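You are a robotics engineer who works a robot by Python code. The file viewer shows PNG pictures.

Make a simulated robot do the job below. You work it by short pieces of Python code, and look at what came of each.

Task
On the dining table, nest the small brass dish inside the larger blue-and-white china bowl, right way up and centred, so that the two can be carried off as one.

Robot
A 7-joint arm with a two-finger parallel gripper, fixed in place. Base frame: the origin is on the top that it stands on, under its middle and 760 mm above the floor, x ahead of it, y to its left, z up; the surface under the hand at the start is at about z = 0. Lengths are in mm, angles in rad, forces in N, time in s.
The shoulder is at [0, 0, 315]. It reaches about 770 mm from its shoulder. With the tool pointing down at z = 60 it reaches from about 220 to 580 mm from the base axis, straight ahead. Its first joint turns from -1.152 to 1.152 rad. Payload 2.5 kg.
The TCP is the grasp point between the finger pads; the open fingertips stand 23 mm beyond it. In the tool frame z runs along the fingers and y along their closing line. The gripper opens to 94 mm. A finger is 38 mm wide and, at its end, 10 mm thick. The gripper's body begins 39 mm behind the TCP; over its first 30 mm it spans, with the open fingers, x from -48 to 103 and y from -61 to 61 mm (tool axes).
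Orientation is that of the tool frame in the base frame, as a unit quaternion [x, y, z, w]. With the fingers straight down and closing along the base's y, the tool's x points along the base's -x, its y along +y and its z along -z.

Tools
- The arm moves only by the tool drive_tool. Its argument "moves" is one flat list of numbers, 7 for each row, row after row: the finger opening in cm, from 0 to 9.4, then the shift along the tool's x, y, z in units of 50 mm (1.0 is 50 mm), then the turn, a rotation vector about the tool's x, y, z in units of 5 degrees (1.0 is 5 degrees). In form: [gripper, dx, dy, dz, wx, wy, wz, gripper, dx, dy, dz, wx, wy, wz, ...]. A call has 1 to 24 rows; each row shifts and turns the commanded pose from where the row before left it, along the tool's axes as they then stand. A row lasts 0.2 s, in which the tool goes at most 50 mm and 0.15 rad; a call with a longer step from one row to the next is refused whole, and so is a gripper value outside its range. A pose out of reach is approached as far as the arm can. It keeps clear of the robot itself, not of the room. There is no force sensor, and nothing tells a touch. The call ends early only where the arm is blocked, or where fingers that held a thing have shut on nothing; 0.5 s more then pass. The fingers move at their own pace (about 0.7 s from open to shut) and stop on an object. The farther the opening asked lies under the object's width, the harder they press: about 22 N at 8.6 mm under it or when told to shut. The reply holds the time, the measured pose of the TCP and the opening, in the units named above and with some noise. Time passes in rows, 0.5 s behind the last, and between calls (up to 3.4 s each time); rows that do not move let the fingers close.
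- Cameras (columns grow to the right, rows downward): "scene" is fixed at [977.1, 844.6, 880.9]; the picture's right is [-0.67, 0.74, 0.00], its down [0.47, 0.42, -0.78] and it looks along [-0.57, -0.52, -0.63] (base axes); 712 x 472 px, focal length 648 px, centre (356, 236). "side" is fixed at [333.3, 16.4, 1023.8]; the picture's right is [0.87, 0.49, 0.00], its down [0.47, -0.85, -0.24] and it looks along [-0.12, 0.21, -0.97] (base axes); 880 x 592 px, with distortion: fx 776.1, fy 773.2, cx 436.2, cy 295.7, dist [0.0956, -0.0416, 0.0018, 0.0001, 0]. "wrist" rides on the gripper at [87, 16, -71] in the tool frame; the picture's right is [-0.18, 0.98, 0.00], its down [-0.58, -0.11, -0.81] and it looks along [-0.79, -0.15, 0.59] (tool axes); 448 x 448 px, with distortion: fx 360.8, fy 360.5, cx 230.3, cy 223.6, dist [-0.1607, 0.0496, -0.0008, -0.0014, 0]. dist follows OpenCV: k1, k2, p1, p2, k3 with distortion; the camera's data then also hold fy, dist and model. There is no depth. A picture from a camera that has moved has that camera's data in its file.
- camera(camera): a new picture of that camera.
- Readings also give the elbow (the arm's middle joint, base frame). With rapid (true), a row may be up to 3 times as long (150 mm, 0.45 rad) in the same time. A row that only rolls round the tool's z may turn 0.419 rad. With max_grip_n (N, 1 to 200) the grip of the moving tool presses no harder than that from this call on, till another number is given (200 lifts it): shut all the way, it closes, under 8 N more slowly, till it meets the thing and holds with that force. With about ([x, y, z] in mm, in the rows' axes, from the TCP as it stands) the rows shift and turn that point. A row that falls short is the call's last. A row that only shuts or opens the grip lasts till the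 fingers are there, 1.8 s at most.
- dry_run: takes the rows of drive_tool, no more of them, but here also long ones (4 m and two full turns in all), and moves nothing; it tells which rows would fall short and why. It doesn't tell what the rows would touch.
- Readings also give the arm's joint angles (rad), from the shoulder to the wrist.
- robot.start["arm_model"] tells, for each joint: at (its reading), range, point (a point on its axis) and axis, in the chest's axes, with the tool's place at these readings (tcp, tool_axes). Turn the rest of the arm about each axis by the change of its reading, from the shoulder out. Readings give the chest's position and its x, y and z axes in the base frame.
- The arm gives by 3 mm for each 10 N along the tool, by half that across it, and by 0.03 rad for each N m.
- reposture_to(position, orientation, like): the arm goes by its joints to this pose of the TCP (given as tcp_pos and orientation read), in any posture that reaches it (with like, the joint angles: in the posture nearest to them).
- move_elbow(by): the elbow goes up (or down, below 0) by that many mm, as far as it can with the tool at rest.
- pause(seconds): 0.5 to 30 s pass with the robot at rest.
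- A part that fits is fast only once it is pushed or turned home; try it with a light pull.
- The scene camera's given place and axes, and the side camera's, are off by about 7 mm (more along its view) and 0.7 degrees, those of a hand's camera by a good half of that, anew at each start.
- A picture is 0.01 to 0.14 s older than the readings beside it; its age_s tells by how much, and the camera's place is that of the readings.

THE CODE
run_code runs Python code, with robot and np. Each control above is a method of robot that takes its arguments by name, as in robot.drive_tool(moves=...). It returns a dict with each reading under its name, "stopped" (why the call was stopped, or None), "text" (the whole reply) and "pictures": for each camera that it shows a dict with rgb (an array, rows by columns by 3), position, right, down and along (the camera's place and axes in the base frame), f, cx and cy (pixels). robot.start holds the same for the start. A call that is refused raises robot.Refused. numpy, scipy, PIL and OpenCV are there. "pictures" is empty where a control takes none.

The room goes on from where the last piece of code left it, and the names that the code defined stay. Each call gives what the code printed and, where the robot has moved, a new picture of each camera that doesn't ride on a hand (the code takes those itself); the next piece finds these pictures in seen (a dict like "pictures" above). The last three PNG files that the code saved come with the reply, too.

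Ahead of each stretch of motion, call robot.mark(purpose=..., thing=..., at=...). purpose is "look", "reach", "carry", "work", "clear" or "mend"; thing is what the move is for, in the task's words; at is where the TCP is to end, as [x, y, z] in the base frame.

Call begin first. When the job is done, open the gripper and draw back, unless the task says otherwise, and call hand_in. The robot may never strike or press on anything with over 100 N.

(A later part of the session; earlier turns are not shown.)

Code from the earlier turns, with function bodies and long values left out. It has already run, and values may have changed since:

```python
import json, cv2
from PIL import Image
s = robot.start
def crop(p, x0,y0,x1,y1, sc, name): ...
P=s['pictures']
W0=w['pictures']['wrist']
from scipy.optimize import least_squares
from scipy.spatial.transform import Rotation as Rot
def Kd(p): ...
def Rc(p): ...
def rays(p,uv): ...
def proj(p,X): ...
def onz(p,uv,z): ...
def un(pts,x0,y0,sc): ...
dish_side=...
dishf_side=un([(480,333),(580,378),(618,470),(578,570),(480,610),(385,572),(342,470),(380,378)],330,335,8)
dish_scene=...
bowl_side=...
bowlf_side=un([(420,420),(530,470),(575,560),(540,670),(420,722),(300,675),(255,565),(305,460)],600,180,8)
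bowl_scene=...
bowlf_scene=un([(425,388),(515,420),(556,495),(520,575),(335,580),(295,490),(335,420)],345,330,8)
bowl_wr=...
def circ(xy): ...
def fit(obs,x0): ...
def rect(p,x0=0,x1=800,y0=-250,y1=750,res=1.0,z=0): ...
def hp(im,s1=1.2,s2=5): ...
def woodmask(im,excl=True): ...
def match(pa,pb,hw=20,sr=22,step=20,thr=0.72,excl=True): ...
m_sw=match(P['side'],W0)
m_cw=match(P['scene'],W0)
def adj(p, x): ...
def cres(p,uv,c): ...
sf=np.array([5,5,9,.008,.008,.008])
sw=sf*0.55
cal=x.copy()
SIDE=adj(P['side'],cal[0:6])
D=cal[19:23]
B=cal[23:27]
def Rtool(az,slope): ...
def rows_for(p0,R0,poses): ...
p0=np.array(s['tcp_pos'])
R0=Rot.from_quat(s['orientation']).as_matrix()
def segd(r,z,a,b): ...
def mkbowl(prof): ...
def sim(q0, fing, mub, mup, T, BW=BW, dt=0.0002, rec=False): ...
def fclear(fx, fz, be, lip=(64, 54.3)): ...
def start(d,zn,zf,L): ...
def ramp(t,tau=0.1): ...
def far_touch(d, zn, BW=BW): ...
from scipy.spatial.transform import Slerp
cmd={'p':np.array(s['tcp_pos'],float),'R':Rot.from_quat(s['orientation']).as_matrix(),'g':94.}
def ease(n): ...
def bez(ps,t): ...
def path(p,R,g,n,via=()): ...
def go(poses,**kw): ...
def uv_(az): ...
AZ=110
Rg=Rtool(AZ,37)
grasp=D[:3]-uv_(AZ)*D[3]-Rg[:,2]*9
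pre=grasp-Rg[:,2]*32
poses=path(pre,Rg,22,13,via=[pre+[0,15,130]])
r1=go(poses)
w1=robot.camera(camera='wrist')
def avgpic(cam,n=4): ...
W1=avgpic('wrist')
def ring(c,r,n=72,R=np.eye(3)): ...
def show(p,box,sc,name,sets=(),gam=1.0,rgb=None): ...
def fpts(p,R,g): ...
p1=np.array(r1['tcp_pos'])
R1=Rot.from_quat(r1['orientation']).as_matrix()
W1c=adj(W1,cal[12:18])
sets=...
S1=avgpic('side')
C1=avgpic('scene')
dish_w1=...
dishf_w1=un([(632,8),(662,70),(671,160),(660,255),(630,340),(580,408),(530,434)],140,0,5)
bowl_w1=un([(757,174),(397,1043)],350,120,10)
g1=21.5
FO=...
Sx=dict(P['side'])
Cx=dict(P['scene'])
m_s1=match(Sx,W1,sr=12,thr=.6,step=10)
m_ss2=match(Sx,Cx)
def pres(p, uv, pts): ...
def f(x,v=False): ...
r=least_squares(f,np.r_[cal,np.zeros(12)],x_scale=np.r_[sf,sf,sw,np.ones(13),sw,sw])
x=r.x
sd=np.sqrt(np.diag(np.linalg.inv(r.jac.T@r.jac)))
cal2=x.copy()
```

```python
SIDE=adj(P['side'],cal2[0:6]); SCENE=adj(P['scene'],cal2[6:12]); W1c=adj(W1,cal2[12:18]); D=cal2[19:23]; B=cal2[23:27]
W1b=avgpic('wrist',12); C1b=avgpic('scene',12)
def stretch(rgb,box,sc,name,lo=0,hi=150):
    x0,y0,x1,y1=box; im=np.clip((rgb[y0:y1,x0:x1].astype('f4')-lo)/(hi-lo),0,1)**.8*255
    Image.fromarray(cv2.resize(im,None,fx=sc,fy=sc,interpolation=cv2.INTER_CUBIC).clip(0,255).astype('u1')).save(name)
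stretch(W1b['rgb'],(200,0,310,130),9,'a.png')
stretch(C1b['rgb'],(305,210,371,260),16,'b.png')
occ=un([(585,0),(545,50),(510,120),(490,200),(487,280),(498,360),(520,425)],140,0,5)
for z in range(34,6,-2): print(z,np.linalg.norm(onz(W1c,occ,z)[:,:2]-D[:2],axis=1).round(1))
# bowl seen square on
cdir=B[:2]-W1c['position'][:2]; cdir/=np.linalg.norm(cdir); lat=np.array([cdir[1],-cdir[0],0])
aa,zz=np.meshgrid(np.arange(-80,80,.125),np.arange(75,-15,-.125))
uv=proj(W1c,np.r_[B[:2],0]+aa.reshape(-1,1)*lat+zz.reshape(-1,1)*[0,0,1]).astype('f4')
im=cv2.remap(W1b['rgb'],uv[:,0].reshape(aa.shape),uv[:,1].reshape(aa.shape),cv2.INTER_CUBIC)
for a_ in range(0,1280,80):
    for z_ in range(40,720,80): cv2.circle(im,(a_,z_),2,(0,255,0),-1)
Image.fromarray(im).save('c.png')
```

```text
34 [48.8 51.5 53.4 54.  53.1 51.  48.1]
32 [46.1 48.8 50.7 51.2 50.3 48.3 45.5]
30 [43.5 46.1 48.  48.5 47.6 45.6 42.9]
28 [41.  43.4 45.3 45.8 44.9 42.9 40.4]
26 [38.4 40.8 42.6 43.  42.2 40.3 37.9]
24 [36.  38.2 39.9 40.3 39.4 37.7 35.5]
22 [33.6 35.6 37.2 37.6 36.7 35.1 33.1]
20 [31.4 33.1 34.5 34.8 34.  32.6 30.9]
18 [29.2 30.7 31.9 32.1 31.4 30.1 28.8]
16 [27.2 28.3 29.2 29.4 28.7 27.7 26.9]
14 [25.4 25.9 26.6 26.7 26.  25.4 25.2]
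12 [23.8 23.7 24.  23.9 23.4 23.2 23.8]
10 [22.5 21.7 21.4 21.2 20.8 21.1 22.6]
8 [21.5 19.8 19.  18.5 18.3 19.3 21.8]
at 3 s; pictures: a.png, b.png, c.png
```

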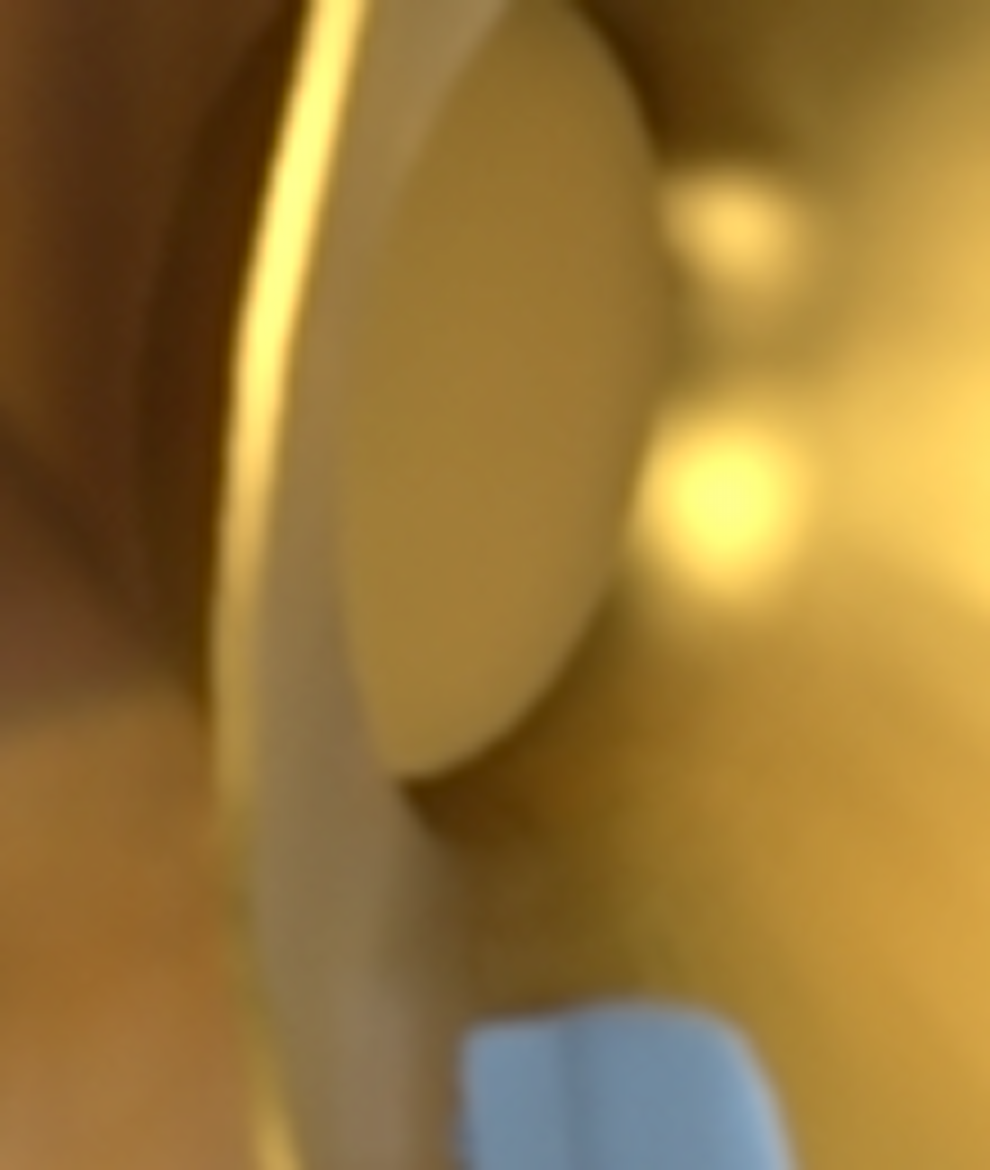

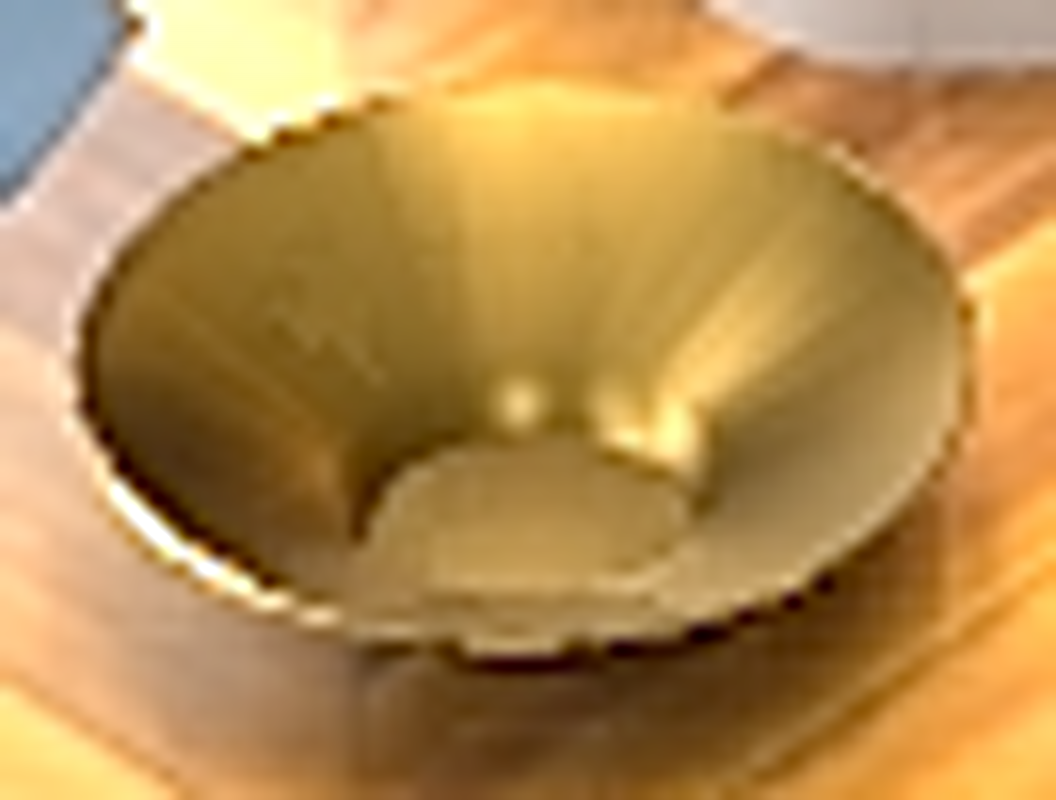

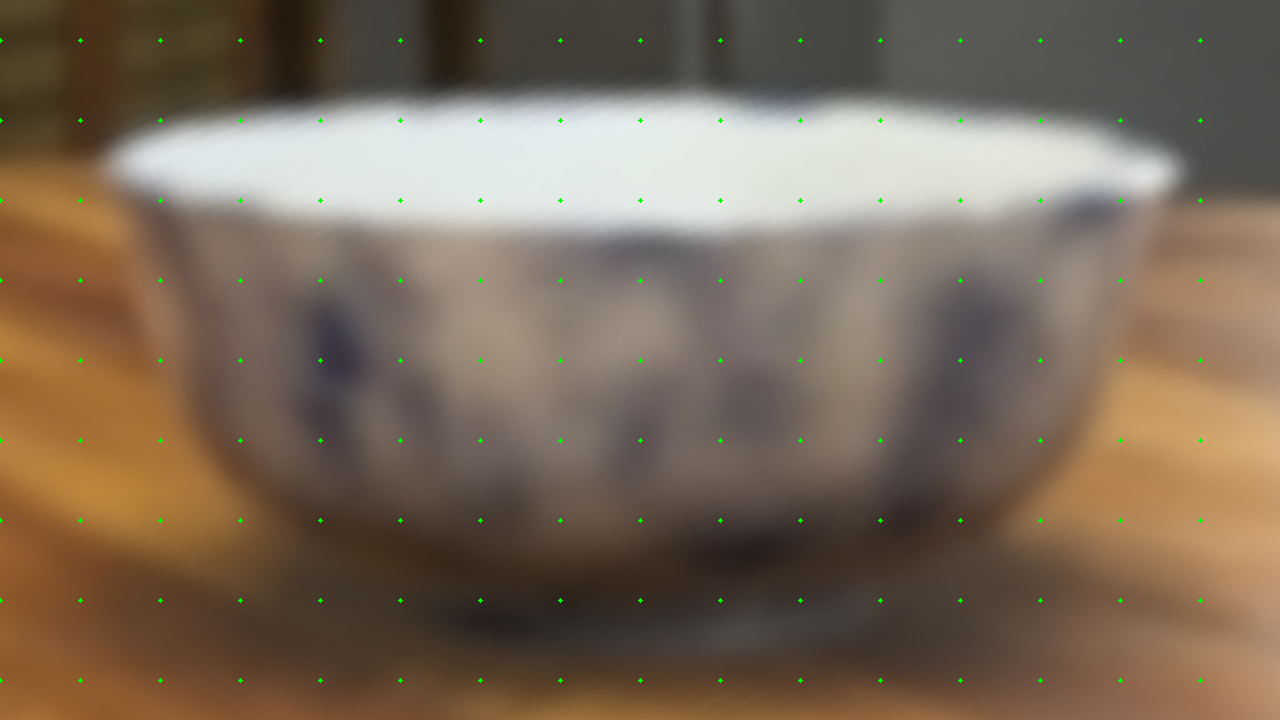

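```python
def sync(r):
    cmd['p']=np.array(r['tcp_pos'],float); cmd['R']=Rot.from_quat(r['orientation']).as_matrix()
sync(r1)
Rg=Rtool(AZ,33.5); rim=np.array([D[0]+0.5,D[1],33.5])-uv_(AZ)*60.0
grasp=rim-Rg[:,2]*7.5+Rg[:,1]*1.3
print('grasp',grasp,'body corner z',(grasp+Rg@[0,-61,-39])[2],'finger z',(grasp+Rg@[0,-21,23])[2])
poses=path(grasp,Rg,22,4)+[(grasp,Rg,0)]
robot.mark(purpose='reach',thing='small brass dish',at=[float(v) for v in grasp])
r2=go(poses)
W2=avgpic('wrist'); Image.fromarray(W2['rgb']).resize((1344,1344),Image.BICUBIC).save('w.png')
```

```text
grasp [242.46  27.97  38.72] body corner z 9.38208623960077 finger z 8.517426032939888
t: 5.0
tcp_pos: [241.5, 28.3, 40.0]
orientation: [-0.154, 0.868, 0.465, -0.084]
grip_width: 5.1
joint angles: [0.232, 1.08, -0.119, 2.049, 0.962, 1.079, -1.627]
elbow: [269.4, -66.7, 429.5]
joints allow a turn about the tool's z of: [4.887, -2.443]
chest position: [0.2, 0.8, 314.6]
chest axes: [[1.0, 0.0, 0.0], [0.0, 1.0, 0.0], [0.0, 0.0, 1.0]]
stopped None err [-0.96  0.33  1.28] [0.12 0.25 0.01]
at 5 s; pictures: scene, side, w.png
```

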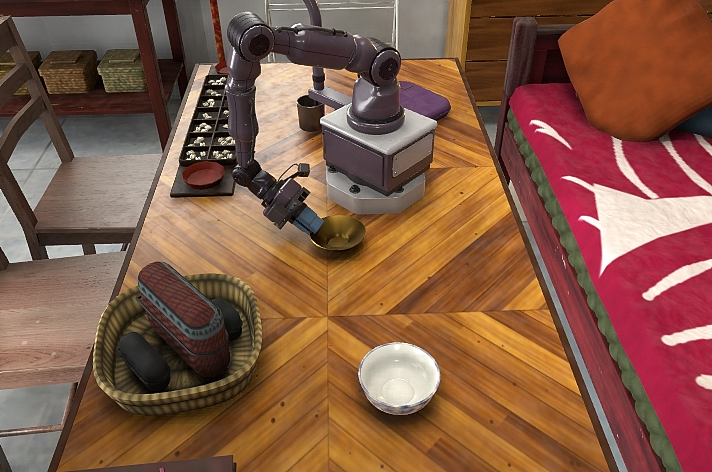

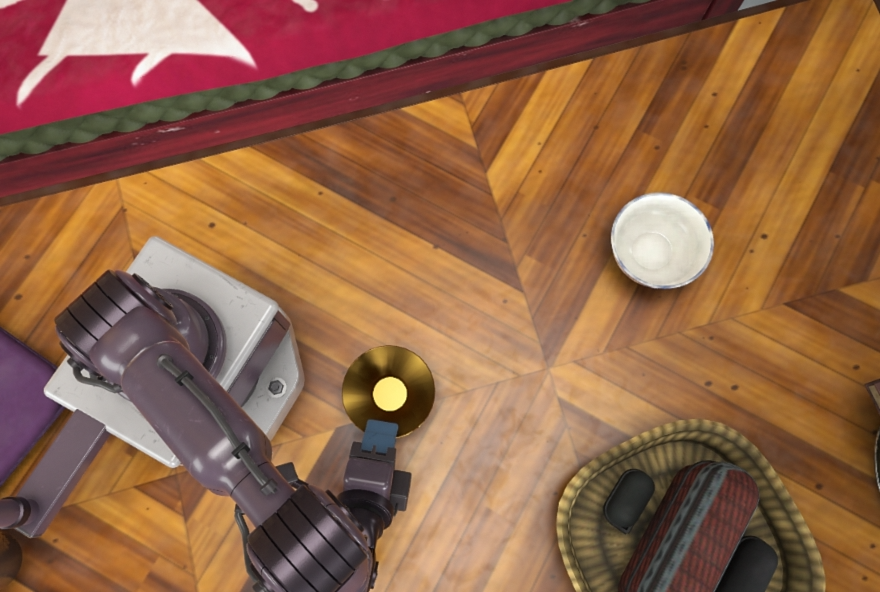

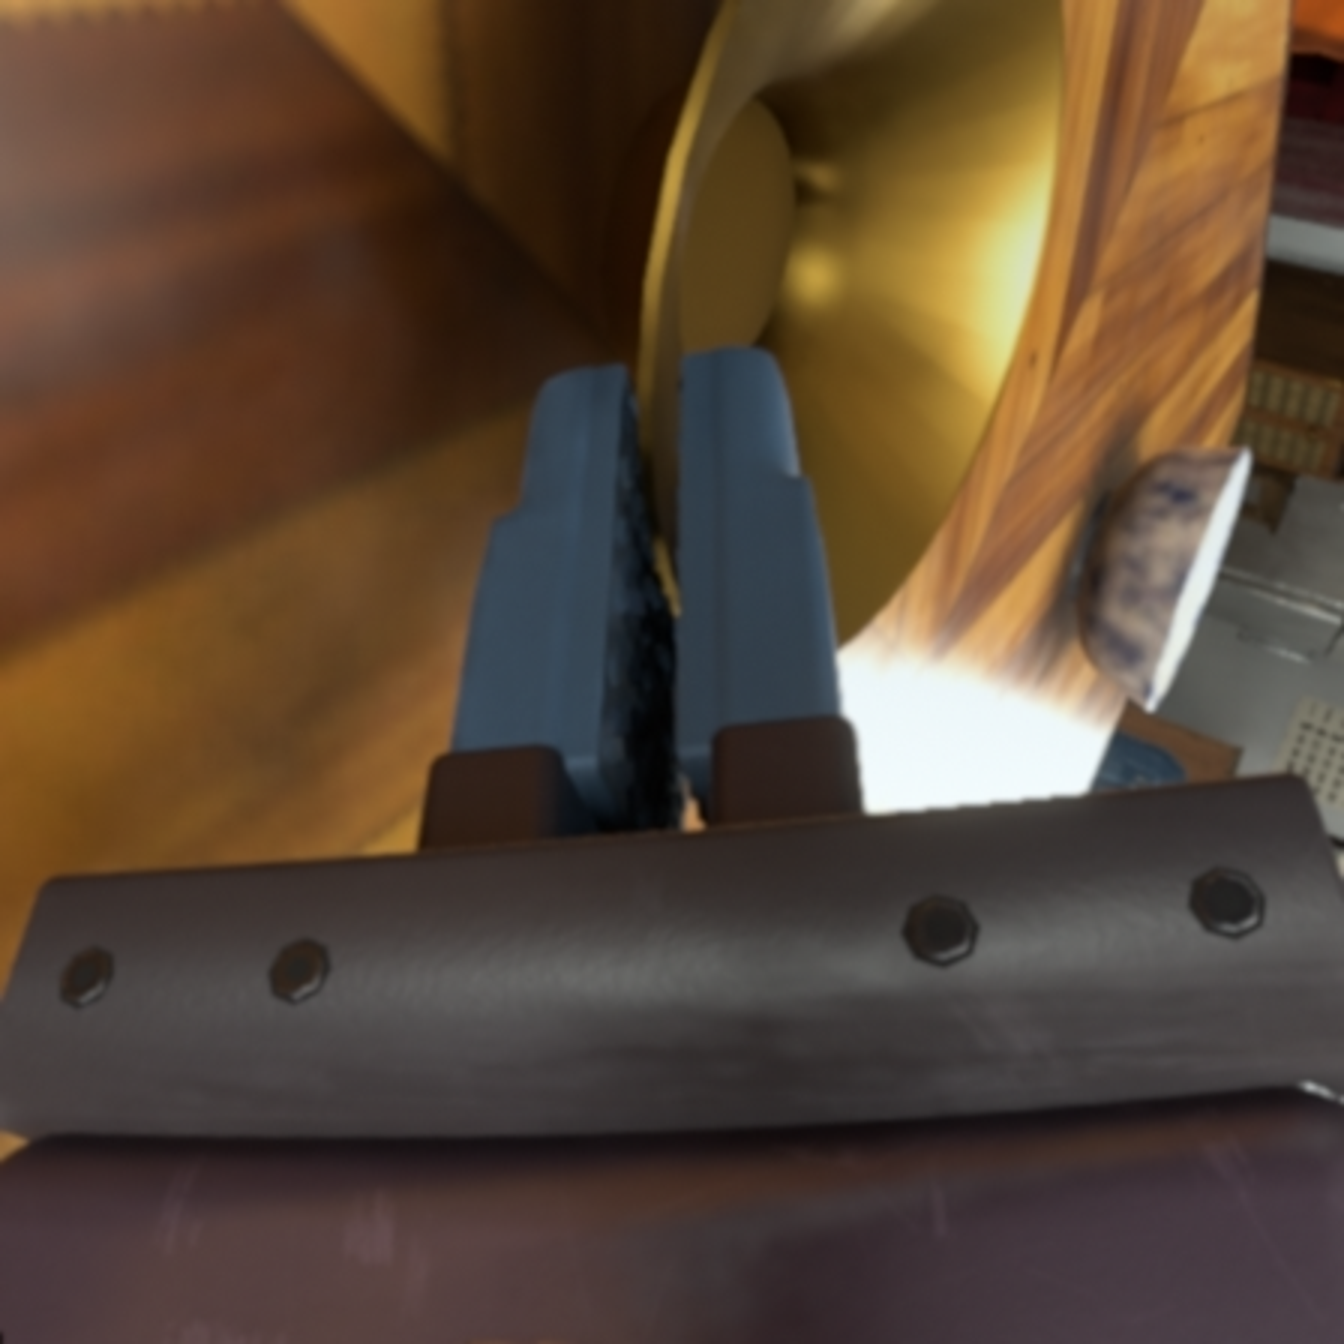

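```python
AZ2=85
place0=np.r_[B[:2],80]-uv_(AZ2)*60
robot.mark(purpose='carry',thing='small brass dish',at=[float(v) for v in place0])
r3=go(path(cmd['p']+[8,12,55],Rg,0,5,via=[cmd['p']+[0,0,30]]))
W3=avgpic('wrist'); Image.fromarray(W3['rgb']).resize((1344,1344),Image.BICUBIC).save('w.png')
```

```text
t: 6.4
tcp_pos: [250.3, 40.4, 94.6]
orientation: [-0.154, 0.868, 0.465, -0.082]
grip_width: 5.0
joint angles: [0.173, 0.888, -0.136, 2.136, 0.944, 1.138, -1.527]
elbow: [246.4, -44.8, 483.1]
joints allow a turn about the tool's z of: [4.712, -2.443]
chest position: [0.2, 0.8, 314.6]
chest axes: [[1.0, 0.0, 0.0], [0.0, 1.0, 0.0], [0.0, 0.0, 1.0]]
stopped None err [-0.16  0.43  0.88] [ 0.15  0.05 -0.09]
at 6 s; pictures: scene, side, w.png
```

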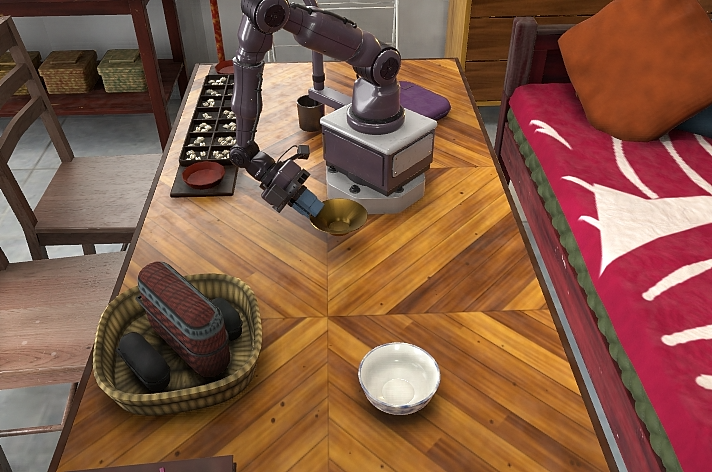

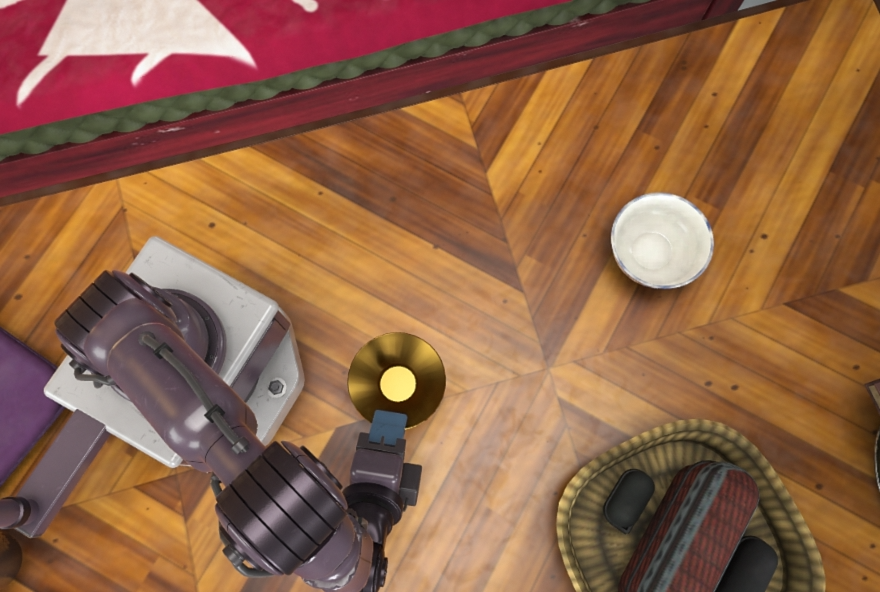

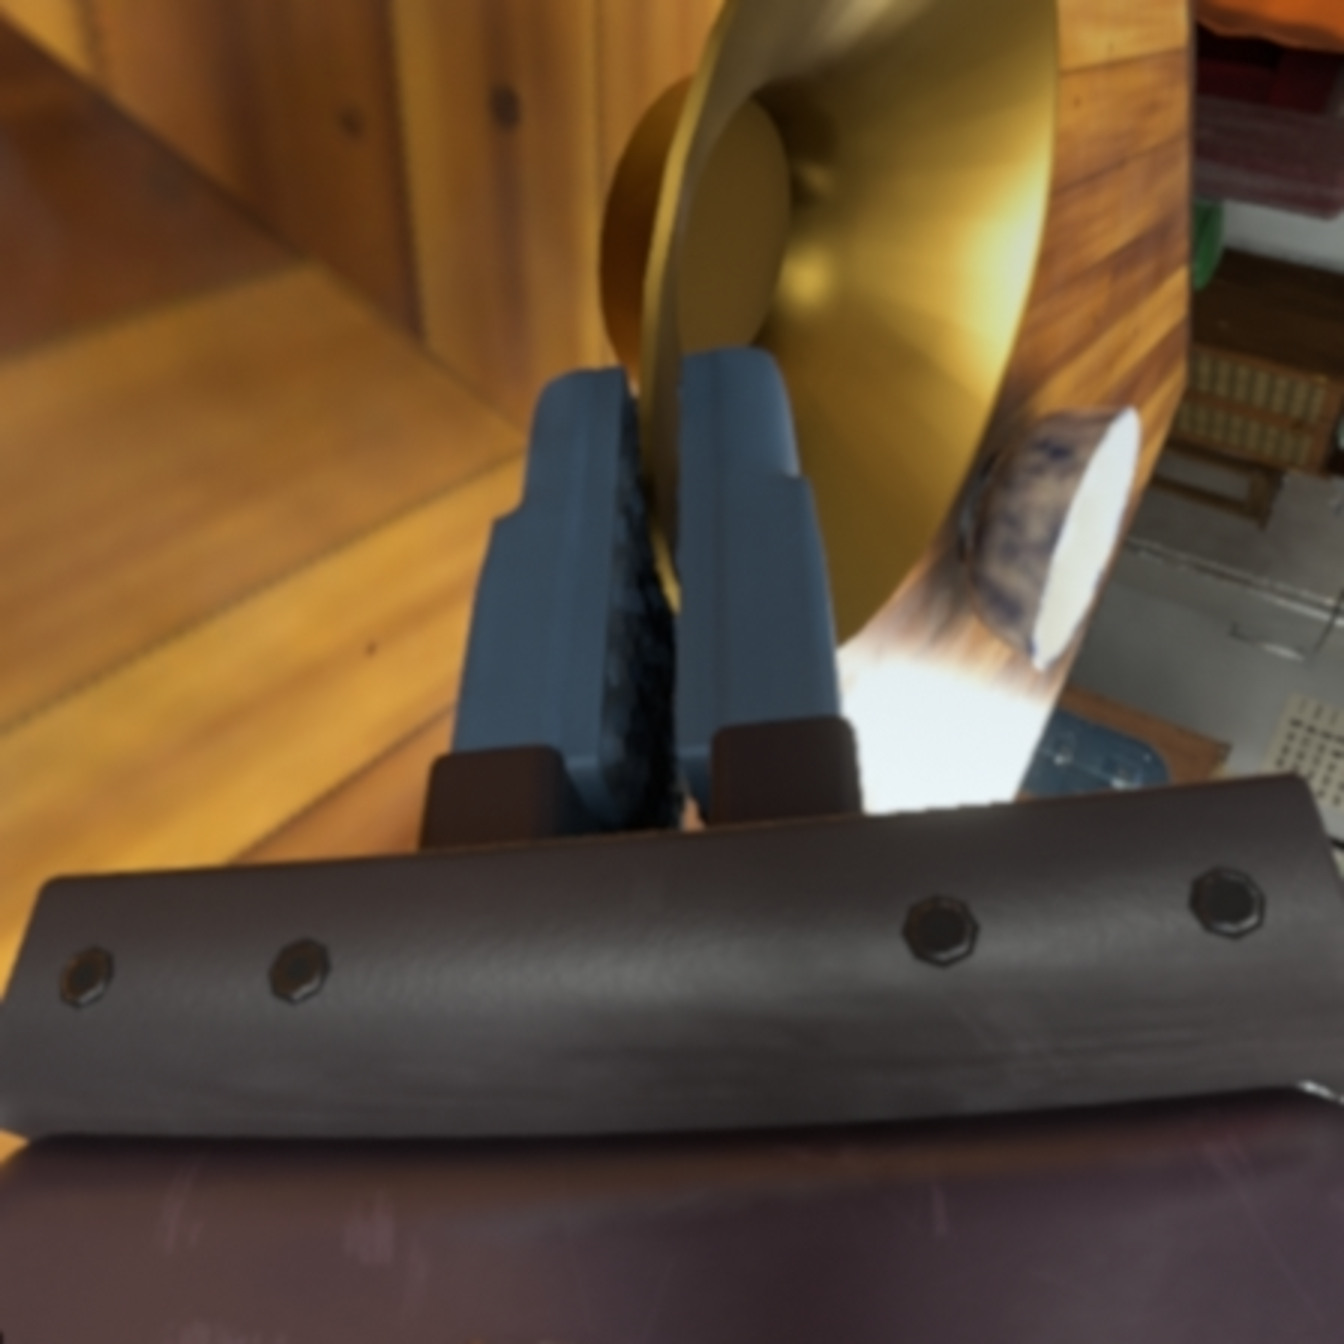

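```python
from scipy.ndimage import map_coordinates
W3c=adj(W3,cal2[12:18]); p3=np.array(r3['tcp_pos']); R3=Rot.from_quat(r3['orientation']).as_matrix()
def edges(p,pts,rng=3.5,rgb=None,keep=None):
    im=cv2.GaussianBlur((p['rgb'] if rgb is None else rgb).astype('f4'),(0,0),.5); c=proj(p,pts); t=np.roll(c,-1,0)-np.roll(c,1,0); n=np.c_[t[:,1],-t[:,0]]; n/=np.linalg.norm(n,axis=1)[:,None]
    o=np.arange(-rng-.5,rng+.51,.1); out=[]
    for ci,ni in zip(c,n):
        if not(3<ci[0]<im.shape[1]-3 and 2<ci[1]<im.shape[0]-3) or (keep and not keep(*ci)): continue
        q=ci+o[:,None]*ni; pr=np.stack([map_coordinates(im[...,k],[q[:,1],q[:,0]],order=1,mode='nearest') for k in range(3)],1)
        g=np.linalg.norm(pr[10:]-pr[:-10],axis=1); k=g.argmax()
        if 0<k<len(g)-1 and g[k]>5: out.append(q[k+5])
    return np.array(out)
d_w3=un([(720,8),(692,80),(665,160),(646,250),(638,350),(641,450),(652,535),(675,610),(850,638),(905,575),(960,485),(1005,370),(1038,250),(1054,130),(1058,10)],0,0,3)
f_w3=un([(765,103),(786,150),(790,210),(782,275),(765,330)],0,0,3)
def dring(x,r=None,h=0,n=180):
    R=Rot.from_rotvec([x[3],x[4],0]).as_matrix(); return ring(x[:3]+R[:,2]*h,r or D[3],n,R)
S3=avgpic('side'); C3=avgpic('scene')
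xd=np.r_[D[:3]+[8,12,55],0,0]
xd=least_squares(lambda x:np.r_[pres(W3c,d_w3,dring(x)),pres(W3c,f_w3,dring(x,22.87,-31.1))],xd,x_scale=[1,1,1,.02,.02]).x
print(xd[:3],np.degrees(xd[3:]))
e=edges(W3c,dring(xd,n=120),2.0,keep=lambda u,v:not(200<u<283 and v>112)); ef=edges(W3c,dring(xd,22.87,-31.1,60),2.0,keep=lambda u,v:u>252 and v<112)
rr=least_squares(lambda x:np.r_[pres(W3c,e,dring(x)),pres(W3c,ef,dring(x,22.87,-31.1))],xd,x_scale=[1,1,1,.02,.02],loss='soft_l1',f_scale=.5); xd=rr.x
print(xd[:3],np.degrees(xd[3:]),np.std(rr.fun),len(e),len(ef))
cT=R3.T@(xd[:3]-p3); nT=R3.T@Rot.from_rotvec([xd[3],xd[4],0]).as_matrix()[:,2]
uT=np.cross([1,0,0],nT); uT/=np.linalg.norm(uT)
print('centre in tool',cT,'normal',nT.round(3),'level at slope',np.degrees(np.arctan2(-nT[2],nT[1])),'near edge',cT-uT*D[3])
sets=[(dring(xd,n=48),(0,255,0)),(ring(B[:3],B[3],36),(255,0,0)),(fpts(p3,R3,5),(255,0,255))]
show(W3c,(160,0,400,240),5,'a.png',sets,.7); show(SIDE,(335,320,455,450),8,'b.png',sets,.7,S3['rgb']); show(SCENE,(285,180,385,250),10,'c.png',sets,.7,C3['rgb'])
```

```text
[228.11 101.07  88.54] [ 0.38 -0.32]
[228.34  97.84  90.03] [-0.07  0.27] 0.563755820612962 52 19
centre in tool [ 0.89 30.27 53.72] normal [-0.01  0.83 -0.56] level at slope 33.682263719609544 near edge [ 0.89 -3.08  3.68]
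at 6 s; pictures: a.png, b.png, c.png
```

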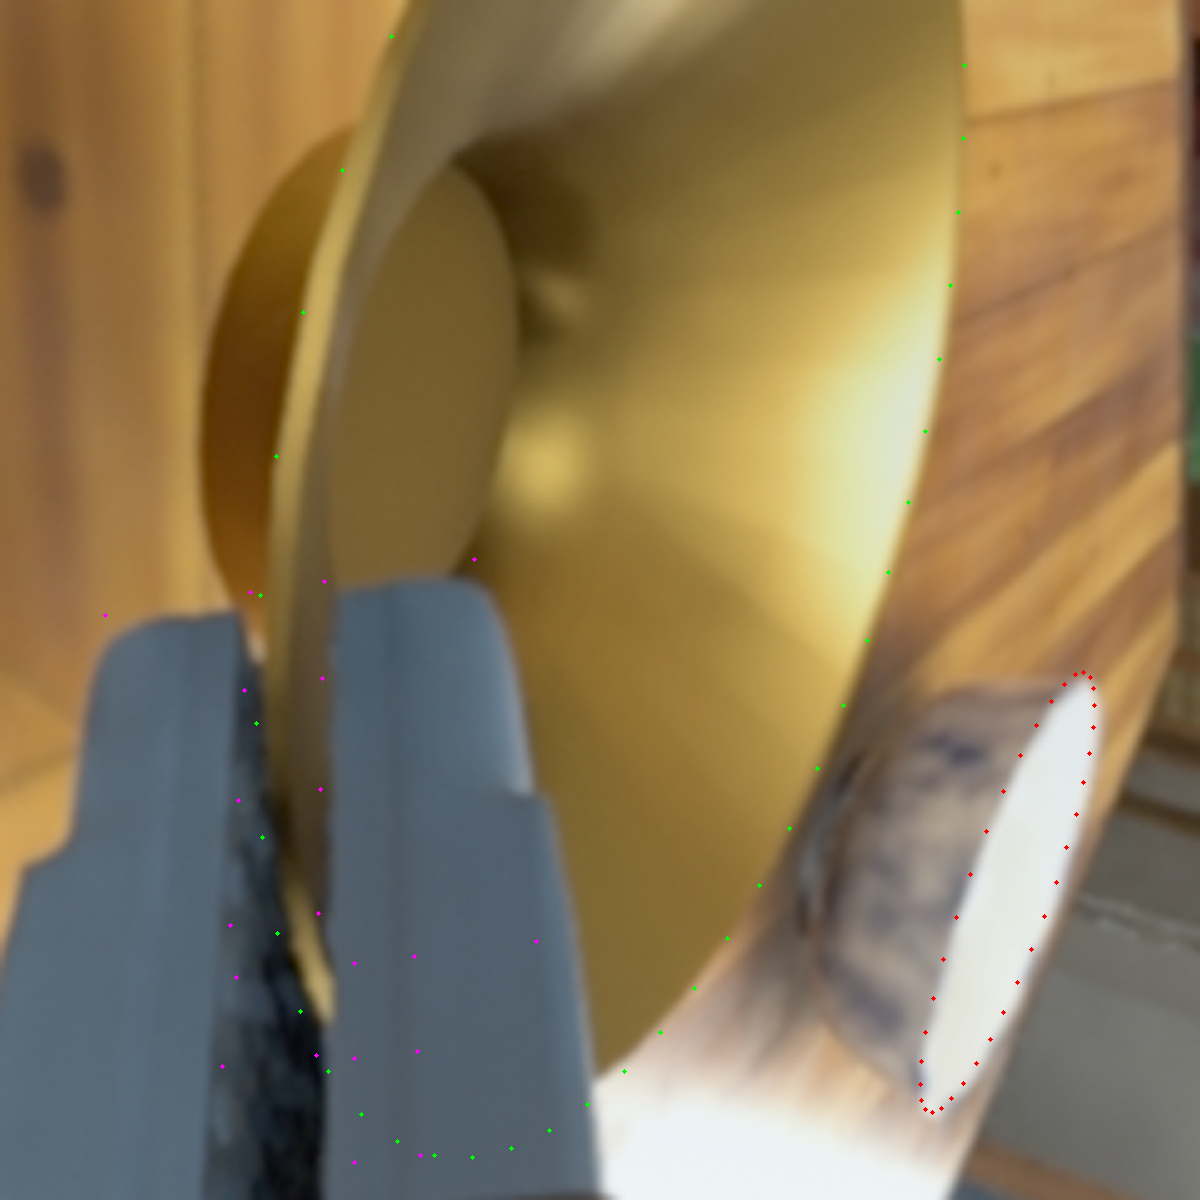

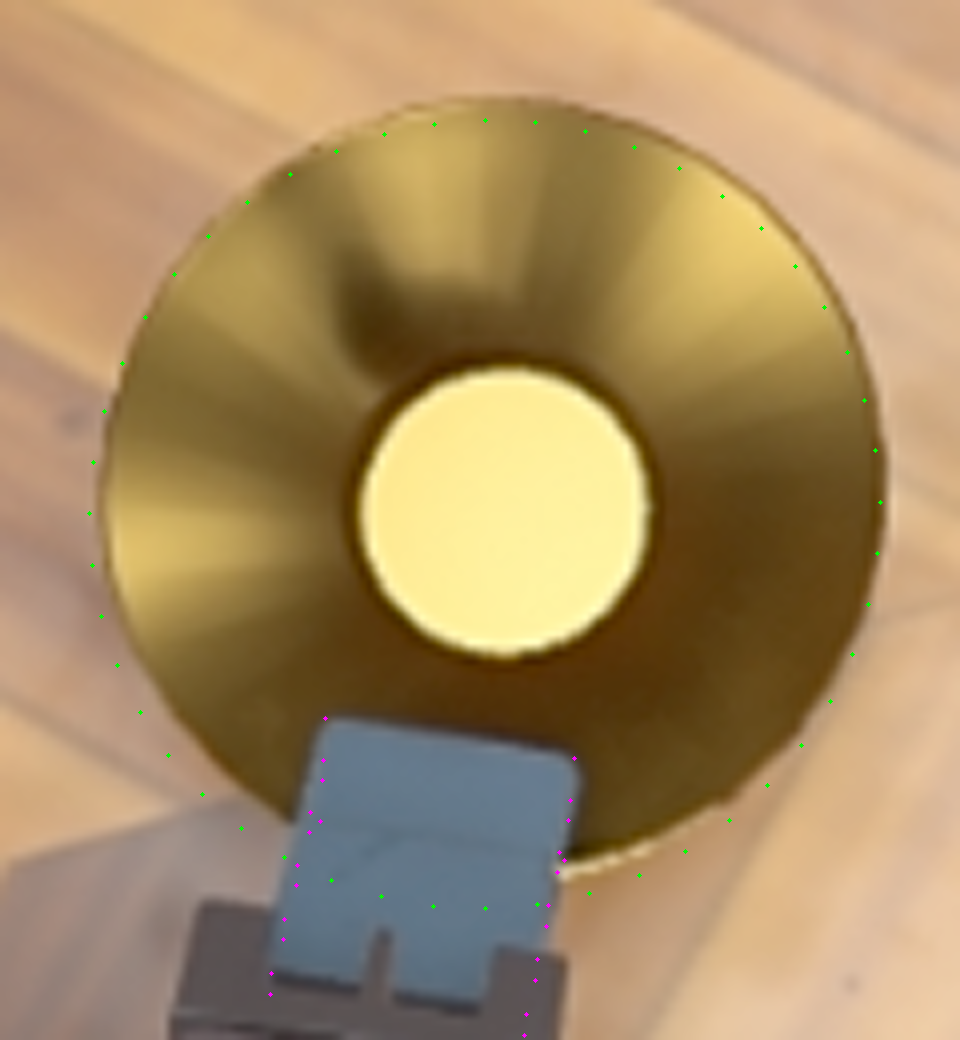

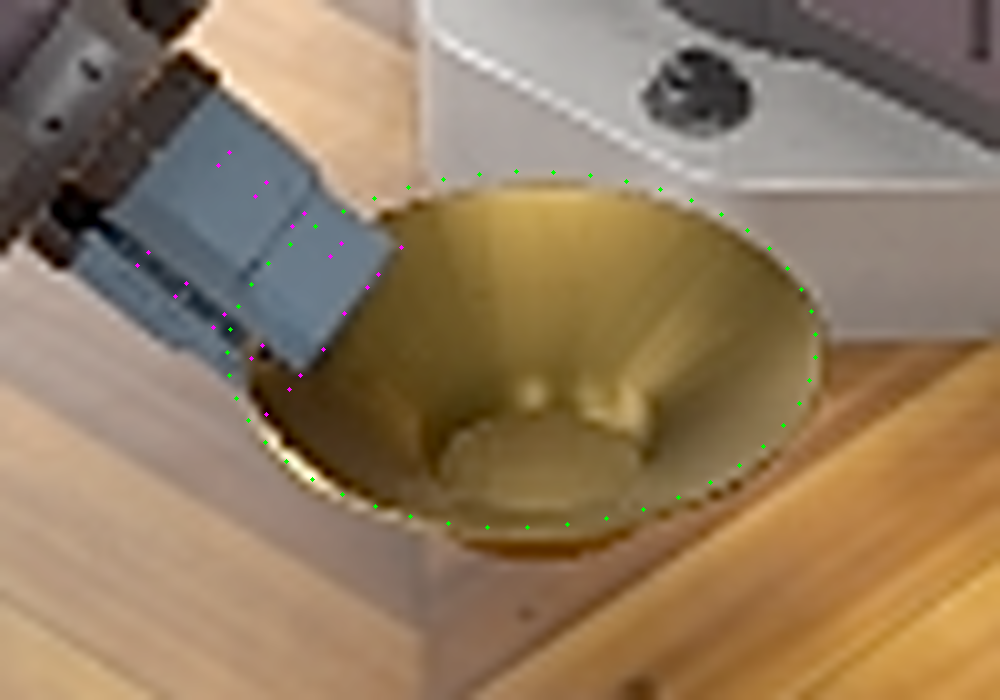

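```python
DA,DB,TH=(25,-5.),(58.8,16.1),1.4
def bp(e): return mkbowl([(0,4),(27,4),(36,6.5),(44,11),(53.5+e,21),(57.4+e,30),(60.3+e,40),(62.7+e,50),(64.6,54.5)])
BWs={'tight':bp(0),'wide':bp(.8)}
mus=[(.3,1.),(.5,.8),(.5,1.),(.5,1.5),(.9,1.),(.9,1.5)]; L=14.
for name,bw in BWs.items():
    cases=[(d,zn,round(far_touch(d,zn,bw),1),bf,sp) for d,zn in ((1.5,72),(3,72),(4,72),(5,72),(6.5,72),(8,72)) for bf in (75,85) for sp in (60,200)]
    A=np.array([c+m for c in cases for m in mus],float)
    q0,be0,ex=start(A[:,0],A[:,1],A[:,2],L)
    def fing(t):
        f=np.clip((t-.15)/1.0,0,1); be=be0+(np.radians(A[:,3])-be0)*f; sft=A[:,4]*ramp(t-1.2)
        return ex+L*np.cos(be)-TH*np.sin(be)-sft,A[:,1]-L*np.sin(be)-TH*np.cos(be),be,np.full(len(A),min(5+t*130,32))
    q,fm,_=sim(q0,fing,A[:,5],A[:,6],2.0,bw)
    print(name)
    for c,rw,z in zip(cases,np.degrees(q[:,2]).reshape(-1,len(mus)),q[:,1].reshape(-1,len(mus))): print(np.array(c),rw.round(0),(z+16).round(0))
```

```text
tight
[ 1.5 72.  51.4 75.  60. ] [-15. -13. -14. -14. -10. -12.] [48. 48. 48. 48. 48. 48.]
[  1.5  72.   51.4  75.  200. ] [-15. -12. -13. -13.  -9. -11.] [48. 48. 48. 48. 48. 48.]
[ 1.5 72.  51.4 85.  60. ] [-14. -11. -12. -13.  -6. -10.] [48. 48. 48. 48. 48. 48.]
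[  1.5  72.   51.4  85.  200. ] [-12. -11. -11. -12.  -7. -10.] [48. 48. 48. 48. 48. 48.]
[ 3.  72.  55.7 75.  60. ] [-17. -14. -15. -16.   4. -13.] [48. 48. 48. 48. 47. 48.]
[  3.   72.   55.7  75.  200. ] [-17.  -9. -12. -14.   1.  -6.] [47. 47. 47. 47. 48. 47.]
[ 3.  72.  55.7 85.  60. ] [-13.  -0. -13. -13.   5.   2.] [48. 47. 48. 48. 47. 48.]
[  3.   72.   55.7  85.  200. ] [-10.  -2.  -4.  -7.   2.  -0.] [47. 47. 47. 47. 48. 48.]
[ 4.  72.  57.3 75.  60. ] [-18.   6.   6. -15.   7.   7.] [48. 47. 47. 48. 47. 47.]
[  4.   72.   57.3  75.  200. ] [-8.  8.  7. -5.  9.  9.] [47. 47. 47. 47. 47. 47.]
[ 4.  72.  57.3 85.  60. ] [7. 8. 8. 7. 8. 9.] [47. 47. 47. 47. 47. 47.]
[  4.   72.   57.3  85.  200. ] [1. 6. 5. 3. 8. 7.] [47. 47. 47. 47. 47. 47.]
[ 5.  72.  57.9 75.  60. ] [ 9. 10.  9.  9. 10. 10.] [47. 47. 47. 47. 47. 47.]
[  5.   72.   57.9  75.  200. ] [10. 11. 11. 11. 12. 12.] [46. 47. 47. 47. 48. 48.]
[ 5.  72.  57.9 85.  60. ] [10. 11. 11. 11. 12. 12.] [46. 47. 47. 47. 48. 48.]
[  5.   72.   57.9  85.  200. ] [10. 11. 11. 10. 12. 12.] [46. 47. 47. 47. 47. 47.]
[ 6.5 72.  58.6 75.  60. ] [11. 12. 12. 13. 14. 14.] [46. 47. 47. 47. 48. 48.]
[  6.5  72.   58.6  75.  200. ] [13. 15. 15. 15. 14. 14.] [46. 47. 47. 47. 48. 48.]
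[ 6.5 72.  58.6 85.  60. ] [13. 14. 14. 14. 14. 14.] [46. 47. 47. 47. 48. 48.]
[  6.5  72.   58.6  85.  200. ] [12. 14. 14. 13. 16. 16.] [46. 47. 47. 47. 48. 48.]
[ 8.  72.  59.4 75.  60. ] [15. 16. 16. 16. 18. 18.] [47. 47. 47. 47. 48. 48.]
[  8.   72.   59.4  75.  200. ] [17. 18. 18. 18. 20. 19.] [47. 47. 47. 47. 48. 48.]
[ 8.  72.  59.4 85.  60. ] [16. 17. 17. 17. 19. 19.] [47. 47. 47. 47. 48. 48.]
[  8.   72.   59.4  85.  200. ] [16. 18. 18. 17. 19. 19.] [47. 47. 47. 47. 48. 48.]
wide
[ 1.5 72.  46.2 75.  60. ] [-17. -13. -13. -13. -10. -12.] [45. 45. 45. 45. 45. 45.]
[  1.5  72.   46.2  75.  200. ] [-14. -12. -12. -12. -10. -11.] [45. 45. 45. 45. 45. 45.]
[ 1.5 72.  46.2 85.  60. ] [-15. -12. -12. -13. -11. -12.] [45. 45. 45. 45. 45. 45.]
[  1.5  72.   46.2  85.  200. ] [-13. -11. -11. -12. -11. -11.] [45. 45. 45. 45. 45. 45.]
[ 3.  72.  55.7 75.  60. ] [-17. -16. -16. -16. -12. -15.] [45. 45. 45. 45. 45. 45.]
[  3.   72.   55.7  75.  200. ] [-20. -15. -16. -17.  -7. -11.] [45. 44. 45. 45. 44. 44.]
[ 3.  72.  55.7 85.  60. ] [-16. -15. -15. -15.   1. -11.] [45. 45. 45. 45. 44. 45.]
[  3.   72.   55.7  85.  200. ] [-16.  -8.  -9. -12.  -2.  -5.] [44. 44. 44. 44. 44. 44.]
[ 4.  72.  57.3 75.  60. ] [-18.   6.   6. -17.   7.   7.] [45. 44. 44. 45. 44. 44.]
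[  4.   72.   57.3  75.  200. ] [-9.  8.  7. -5.  8.  8.] [43. 43. 44. 44. 44. 44.]
[ 4.  72.  57.3 85.  60. ] [7. 8. 8. 7. 8. 8.] [43. 43. 43. 44. 44. 44.]
[  4.   72.   57.3  85.  200. ] [2. 6. 5. 3. 8. 7.] [43. 43. 44. 44. 44. 44.]
[ 5.  72.  57.9 75.  60. ] [9. 9. 9. 9. 9. 9.] [43. 43. 43. 43. 44. 44.]
[  5.   72.   57.9  75.  200. ] [11. 11. 11. 10. 11. 11.] [43. 43. 43. 43. 44. 44.]
[ 5.  72.  57.9 85.  60. ] [11. 11. 10. 10. 10. 11.] [43. 43. 43. 43. 44. 44.]
[  5.   72.   57.9  85.  200. ] [10. 11. 10. 10. 11. 11.] [43. 43. 43. 43. 44. 44.]
[ 6.5 72.  58.6 75.  60. ] [11. 11. 12. 12. 13. 13.] [43. 43. 43. 43. 44. 44.]
[  6.5  72.   58.6  75.  200. ] [13. 14. 14. 14. 15. 15.] [43. 43. 43. 43. 44. 44.]
[ 6.5 72.  58.6 85.  60. ] [13. 13. 13. 13. 14. 15.] [43. 43. 43. 43. 44. 44.]
[  6.5  72.   58.6  85.  200. ] [12. 13. 13. 13. 15. 15.] [43. 43. 43. 43. 44. 44.]
[ 8.  72.  59.4 75.  60. ] [14. 15. 15. 15. 17. 18.] [43. 44. 44. 44. 44. 44.]
[  8.   72.   59.4  75.  200. ] [16. 17. 17. 17. 20. 20.] [43. 44. 44. 44. 45. 45.]
[ 8.  72.  59.4 85.  60. ] [15. 16. 17. 17. 19. 19.] [43. 44. 44. 44. 45. 45.]
[  8.   72.   59.4  85.  200. ] [15. 17. 17. 16. 20. 20.] [43. 44. 44. 44. 45. 45.]
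at 6 s; pictures: none, as the robot has not moved
```

```python
d_s3=un([(500,95),(640,118),(760,193),(850,320),(889,480),(868,610),(805,735),(730,802),(640,860),(240,783),(150,675),(98,500),(120,350),(200,230),(330,135)],335,320,8)
d_c3=un([(530,181),(650,195),(750,235),(808,290),(827,350),(800,425),(740,475),(660,515),(430,527),(330,498),(260,437),(420,198)],285,180,10)
rr=least_squares(lambda x:np.r_[pres(W3c,d_w3,dring(x))/2,pres(W3c,f_w3,dring(x,22.87,-31.1))/2,pres(SIDE,d_s3,dring(x))/.6,pres(SCENE,d_c3,dring(x))/.6],xd,x_scale=[1,1,1,.02,.02]); xd=rr.x
print(xd[:3],np.degrees(xd[3:]),np.std(rr.fun))
p3m=cmd['p']+[-.5,.35,1.0]
cT=R3.T@(xd[:3]-p3m); nT=R3.T@Rot.from_rotvec([xd[3],xd[4],0]).as_matrix()[:,2]
uT=np.cross([1,0,0],nT); uT/=np.linalg.norm(uT); lev=np.degrees(np.arctan2(-nT[2],nT[1]))
print('centre in tool',cT,'normal',nT,'level at slope',lev,'near edge',cT-uT*D[3])
AZ2=75; Rp=Rtool(AZ2,lev+7); hover=np.r_[B[:2],65+13]+uv_(AZ2)*3.8-Rp@cT
poses=path(hover,Rp,0,15,via=[cmd['p']+[20,30,45],hover+[-25,-35,85]])
for p,R,g in poses:
    c=p+R@cT; print(np.linalg.norm(c[:2]-B[:2]).round(0),(c[2]-33.5).round(0),end=' | ')
print(robot.dry_run(moves=rows_for(cmd['p'],cmd['R'],poses))['text'])
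ok=all((p+R@cT)[2]-min(33.5,max(0,np.linalg.norm((p+R@cT)[:2]-B[:2])-3))>68 for p,R,g in poses); print(ok)
if ok:
    robot.mark(purpose='carry',thing='small brass dish',at=[float(v) for v in hover-[0,0,13]])
    r4=go(poses)
    W4=avgpic('wrist'); Image.fromarray(W4['rgb']).resize((1344,1344),Image.BICUBIC).save('w.png')
```

```text
[227.84 101.67  88.44] [0.7  0.05] 0.7213250667257224
centre in tool [-0.3  30.91 57.77] normal [ 0.    0.83 -0.56] level at slope 34.32395486678941 near edge [-0.3  -3.    8.11]
388.0 59.0 | 372.0 68.0 | 349.0 76.0 | 320.0 83.0 | 286.0 90.0 | 249.0 95.0 | 210.0 98.0 | 170.0 99.0 | 131.0 97.0 | 94.0 93.0 | 61.0 86.0 | 33.0 76.0 | 13.0 64.0 | 2.0 51.0 | 4.0 44.0 | every row is in reach
False
at 6 s; pictures: scene, side
```

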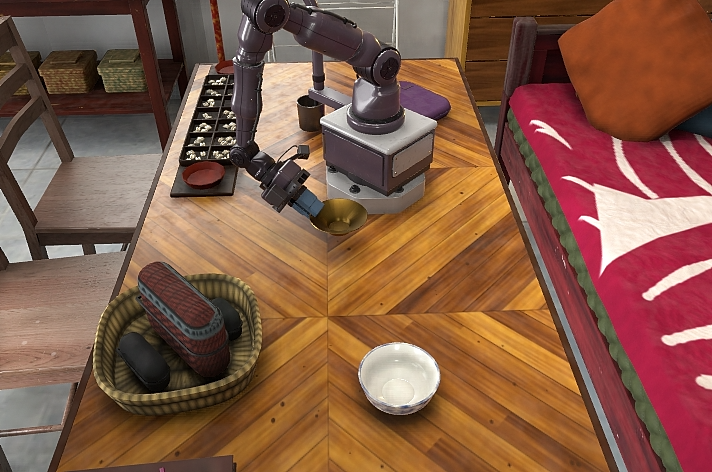

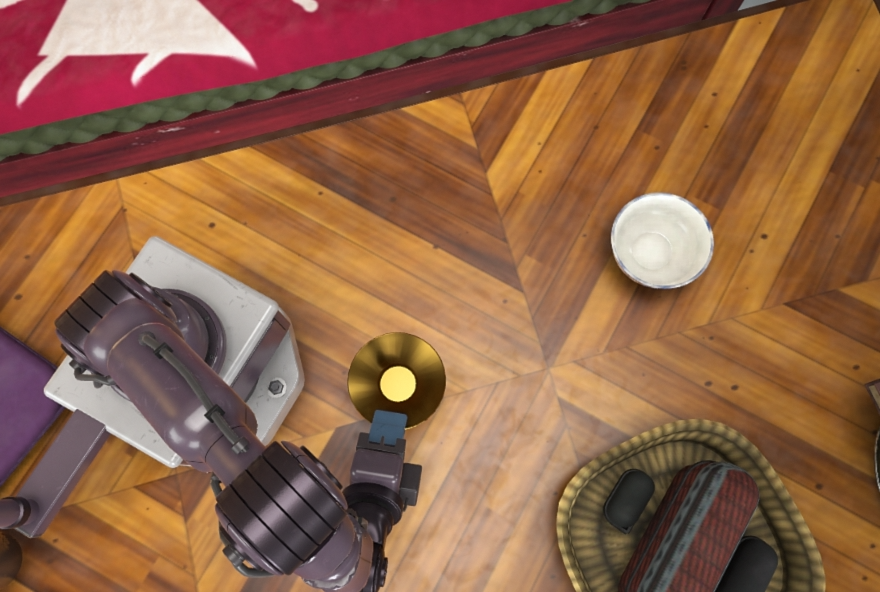

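```python
robot.mark(purpose='carry',thing='small brass dish',at=[float(v) for v in hover-[0,0,13]])
r4=go(poses)
W4=avgpic('wrist'); Image.fromarray(W4['rgb']).resize((1344,1344),Image.BICUBIC).save('w.png')
S4=avgpic('side'); C4=avgpic('scene')
p4=np.array(r4['tcp_pos']); R4=Rot.from_quat(r4['orientation']).as_matrix()
def held(p,R,n=48,r=None,h=0):
    Rd=np.c_[uT,np.cross(nT,uT),nT]; return ring(p+R@(cT+nT*h),r or D[3],n,R@Rd)
sets=[(held(p4,R4),(0,255,0)),(ring(B[:3],B[3],48),(255,0,0)),(fpts(p4,R4,5),(255,0,255))]
show(SIDE,(600,170,725,300),8,'b.png',sets,.8,S4['rgb']); show(SCENE,(340,320,455,430),9,'c.png',sets,.8,C4['rgb'])
```

```text
t: 9.9
tcp_pos: [418.4, 378.7, 94.1]
orientation: [0.12, 0.904, 0.408, 0.054]
grip_width: 5.0
joint angles: [-0.449, 1.054, 0.192, 1.515, 1.691, 0.415, -0.812]
elbow: [243.3, 122.9, 439.4]
joints allow a turn about the tool's z of: [3.84, -2.269]
chest position: [0.2, 0.8, 314.6]
chest axes: [[1.0, 0.0, 0.0], [0.0, 1.0, 0.0], [0.0, 0.0, 1.0]]
stopped None err [-1.45  0.15  1.16] [ 0.1  -0.08  0.09]
at 10 s; pictures: scene, side, w.png, b.png, c.png
```

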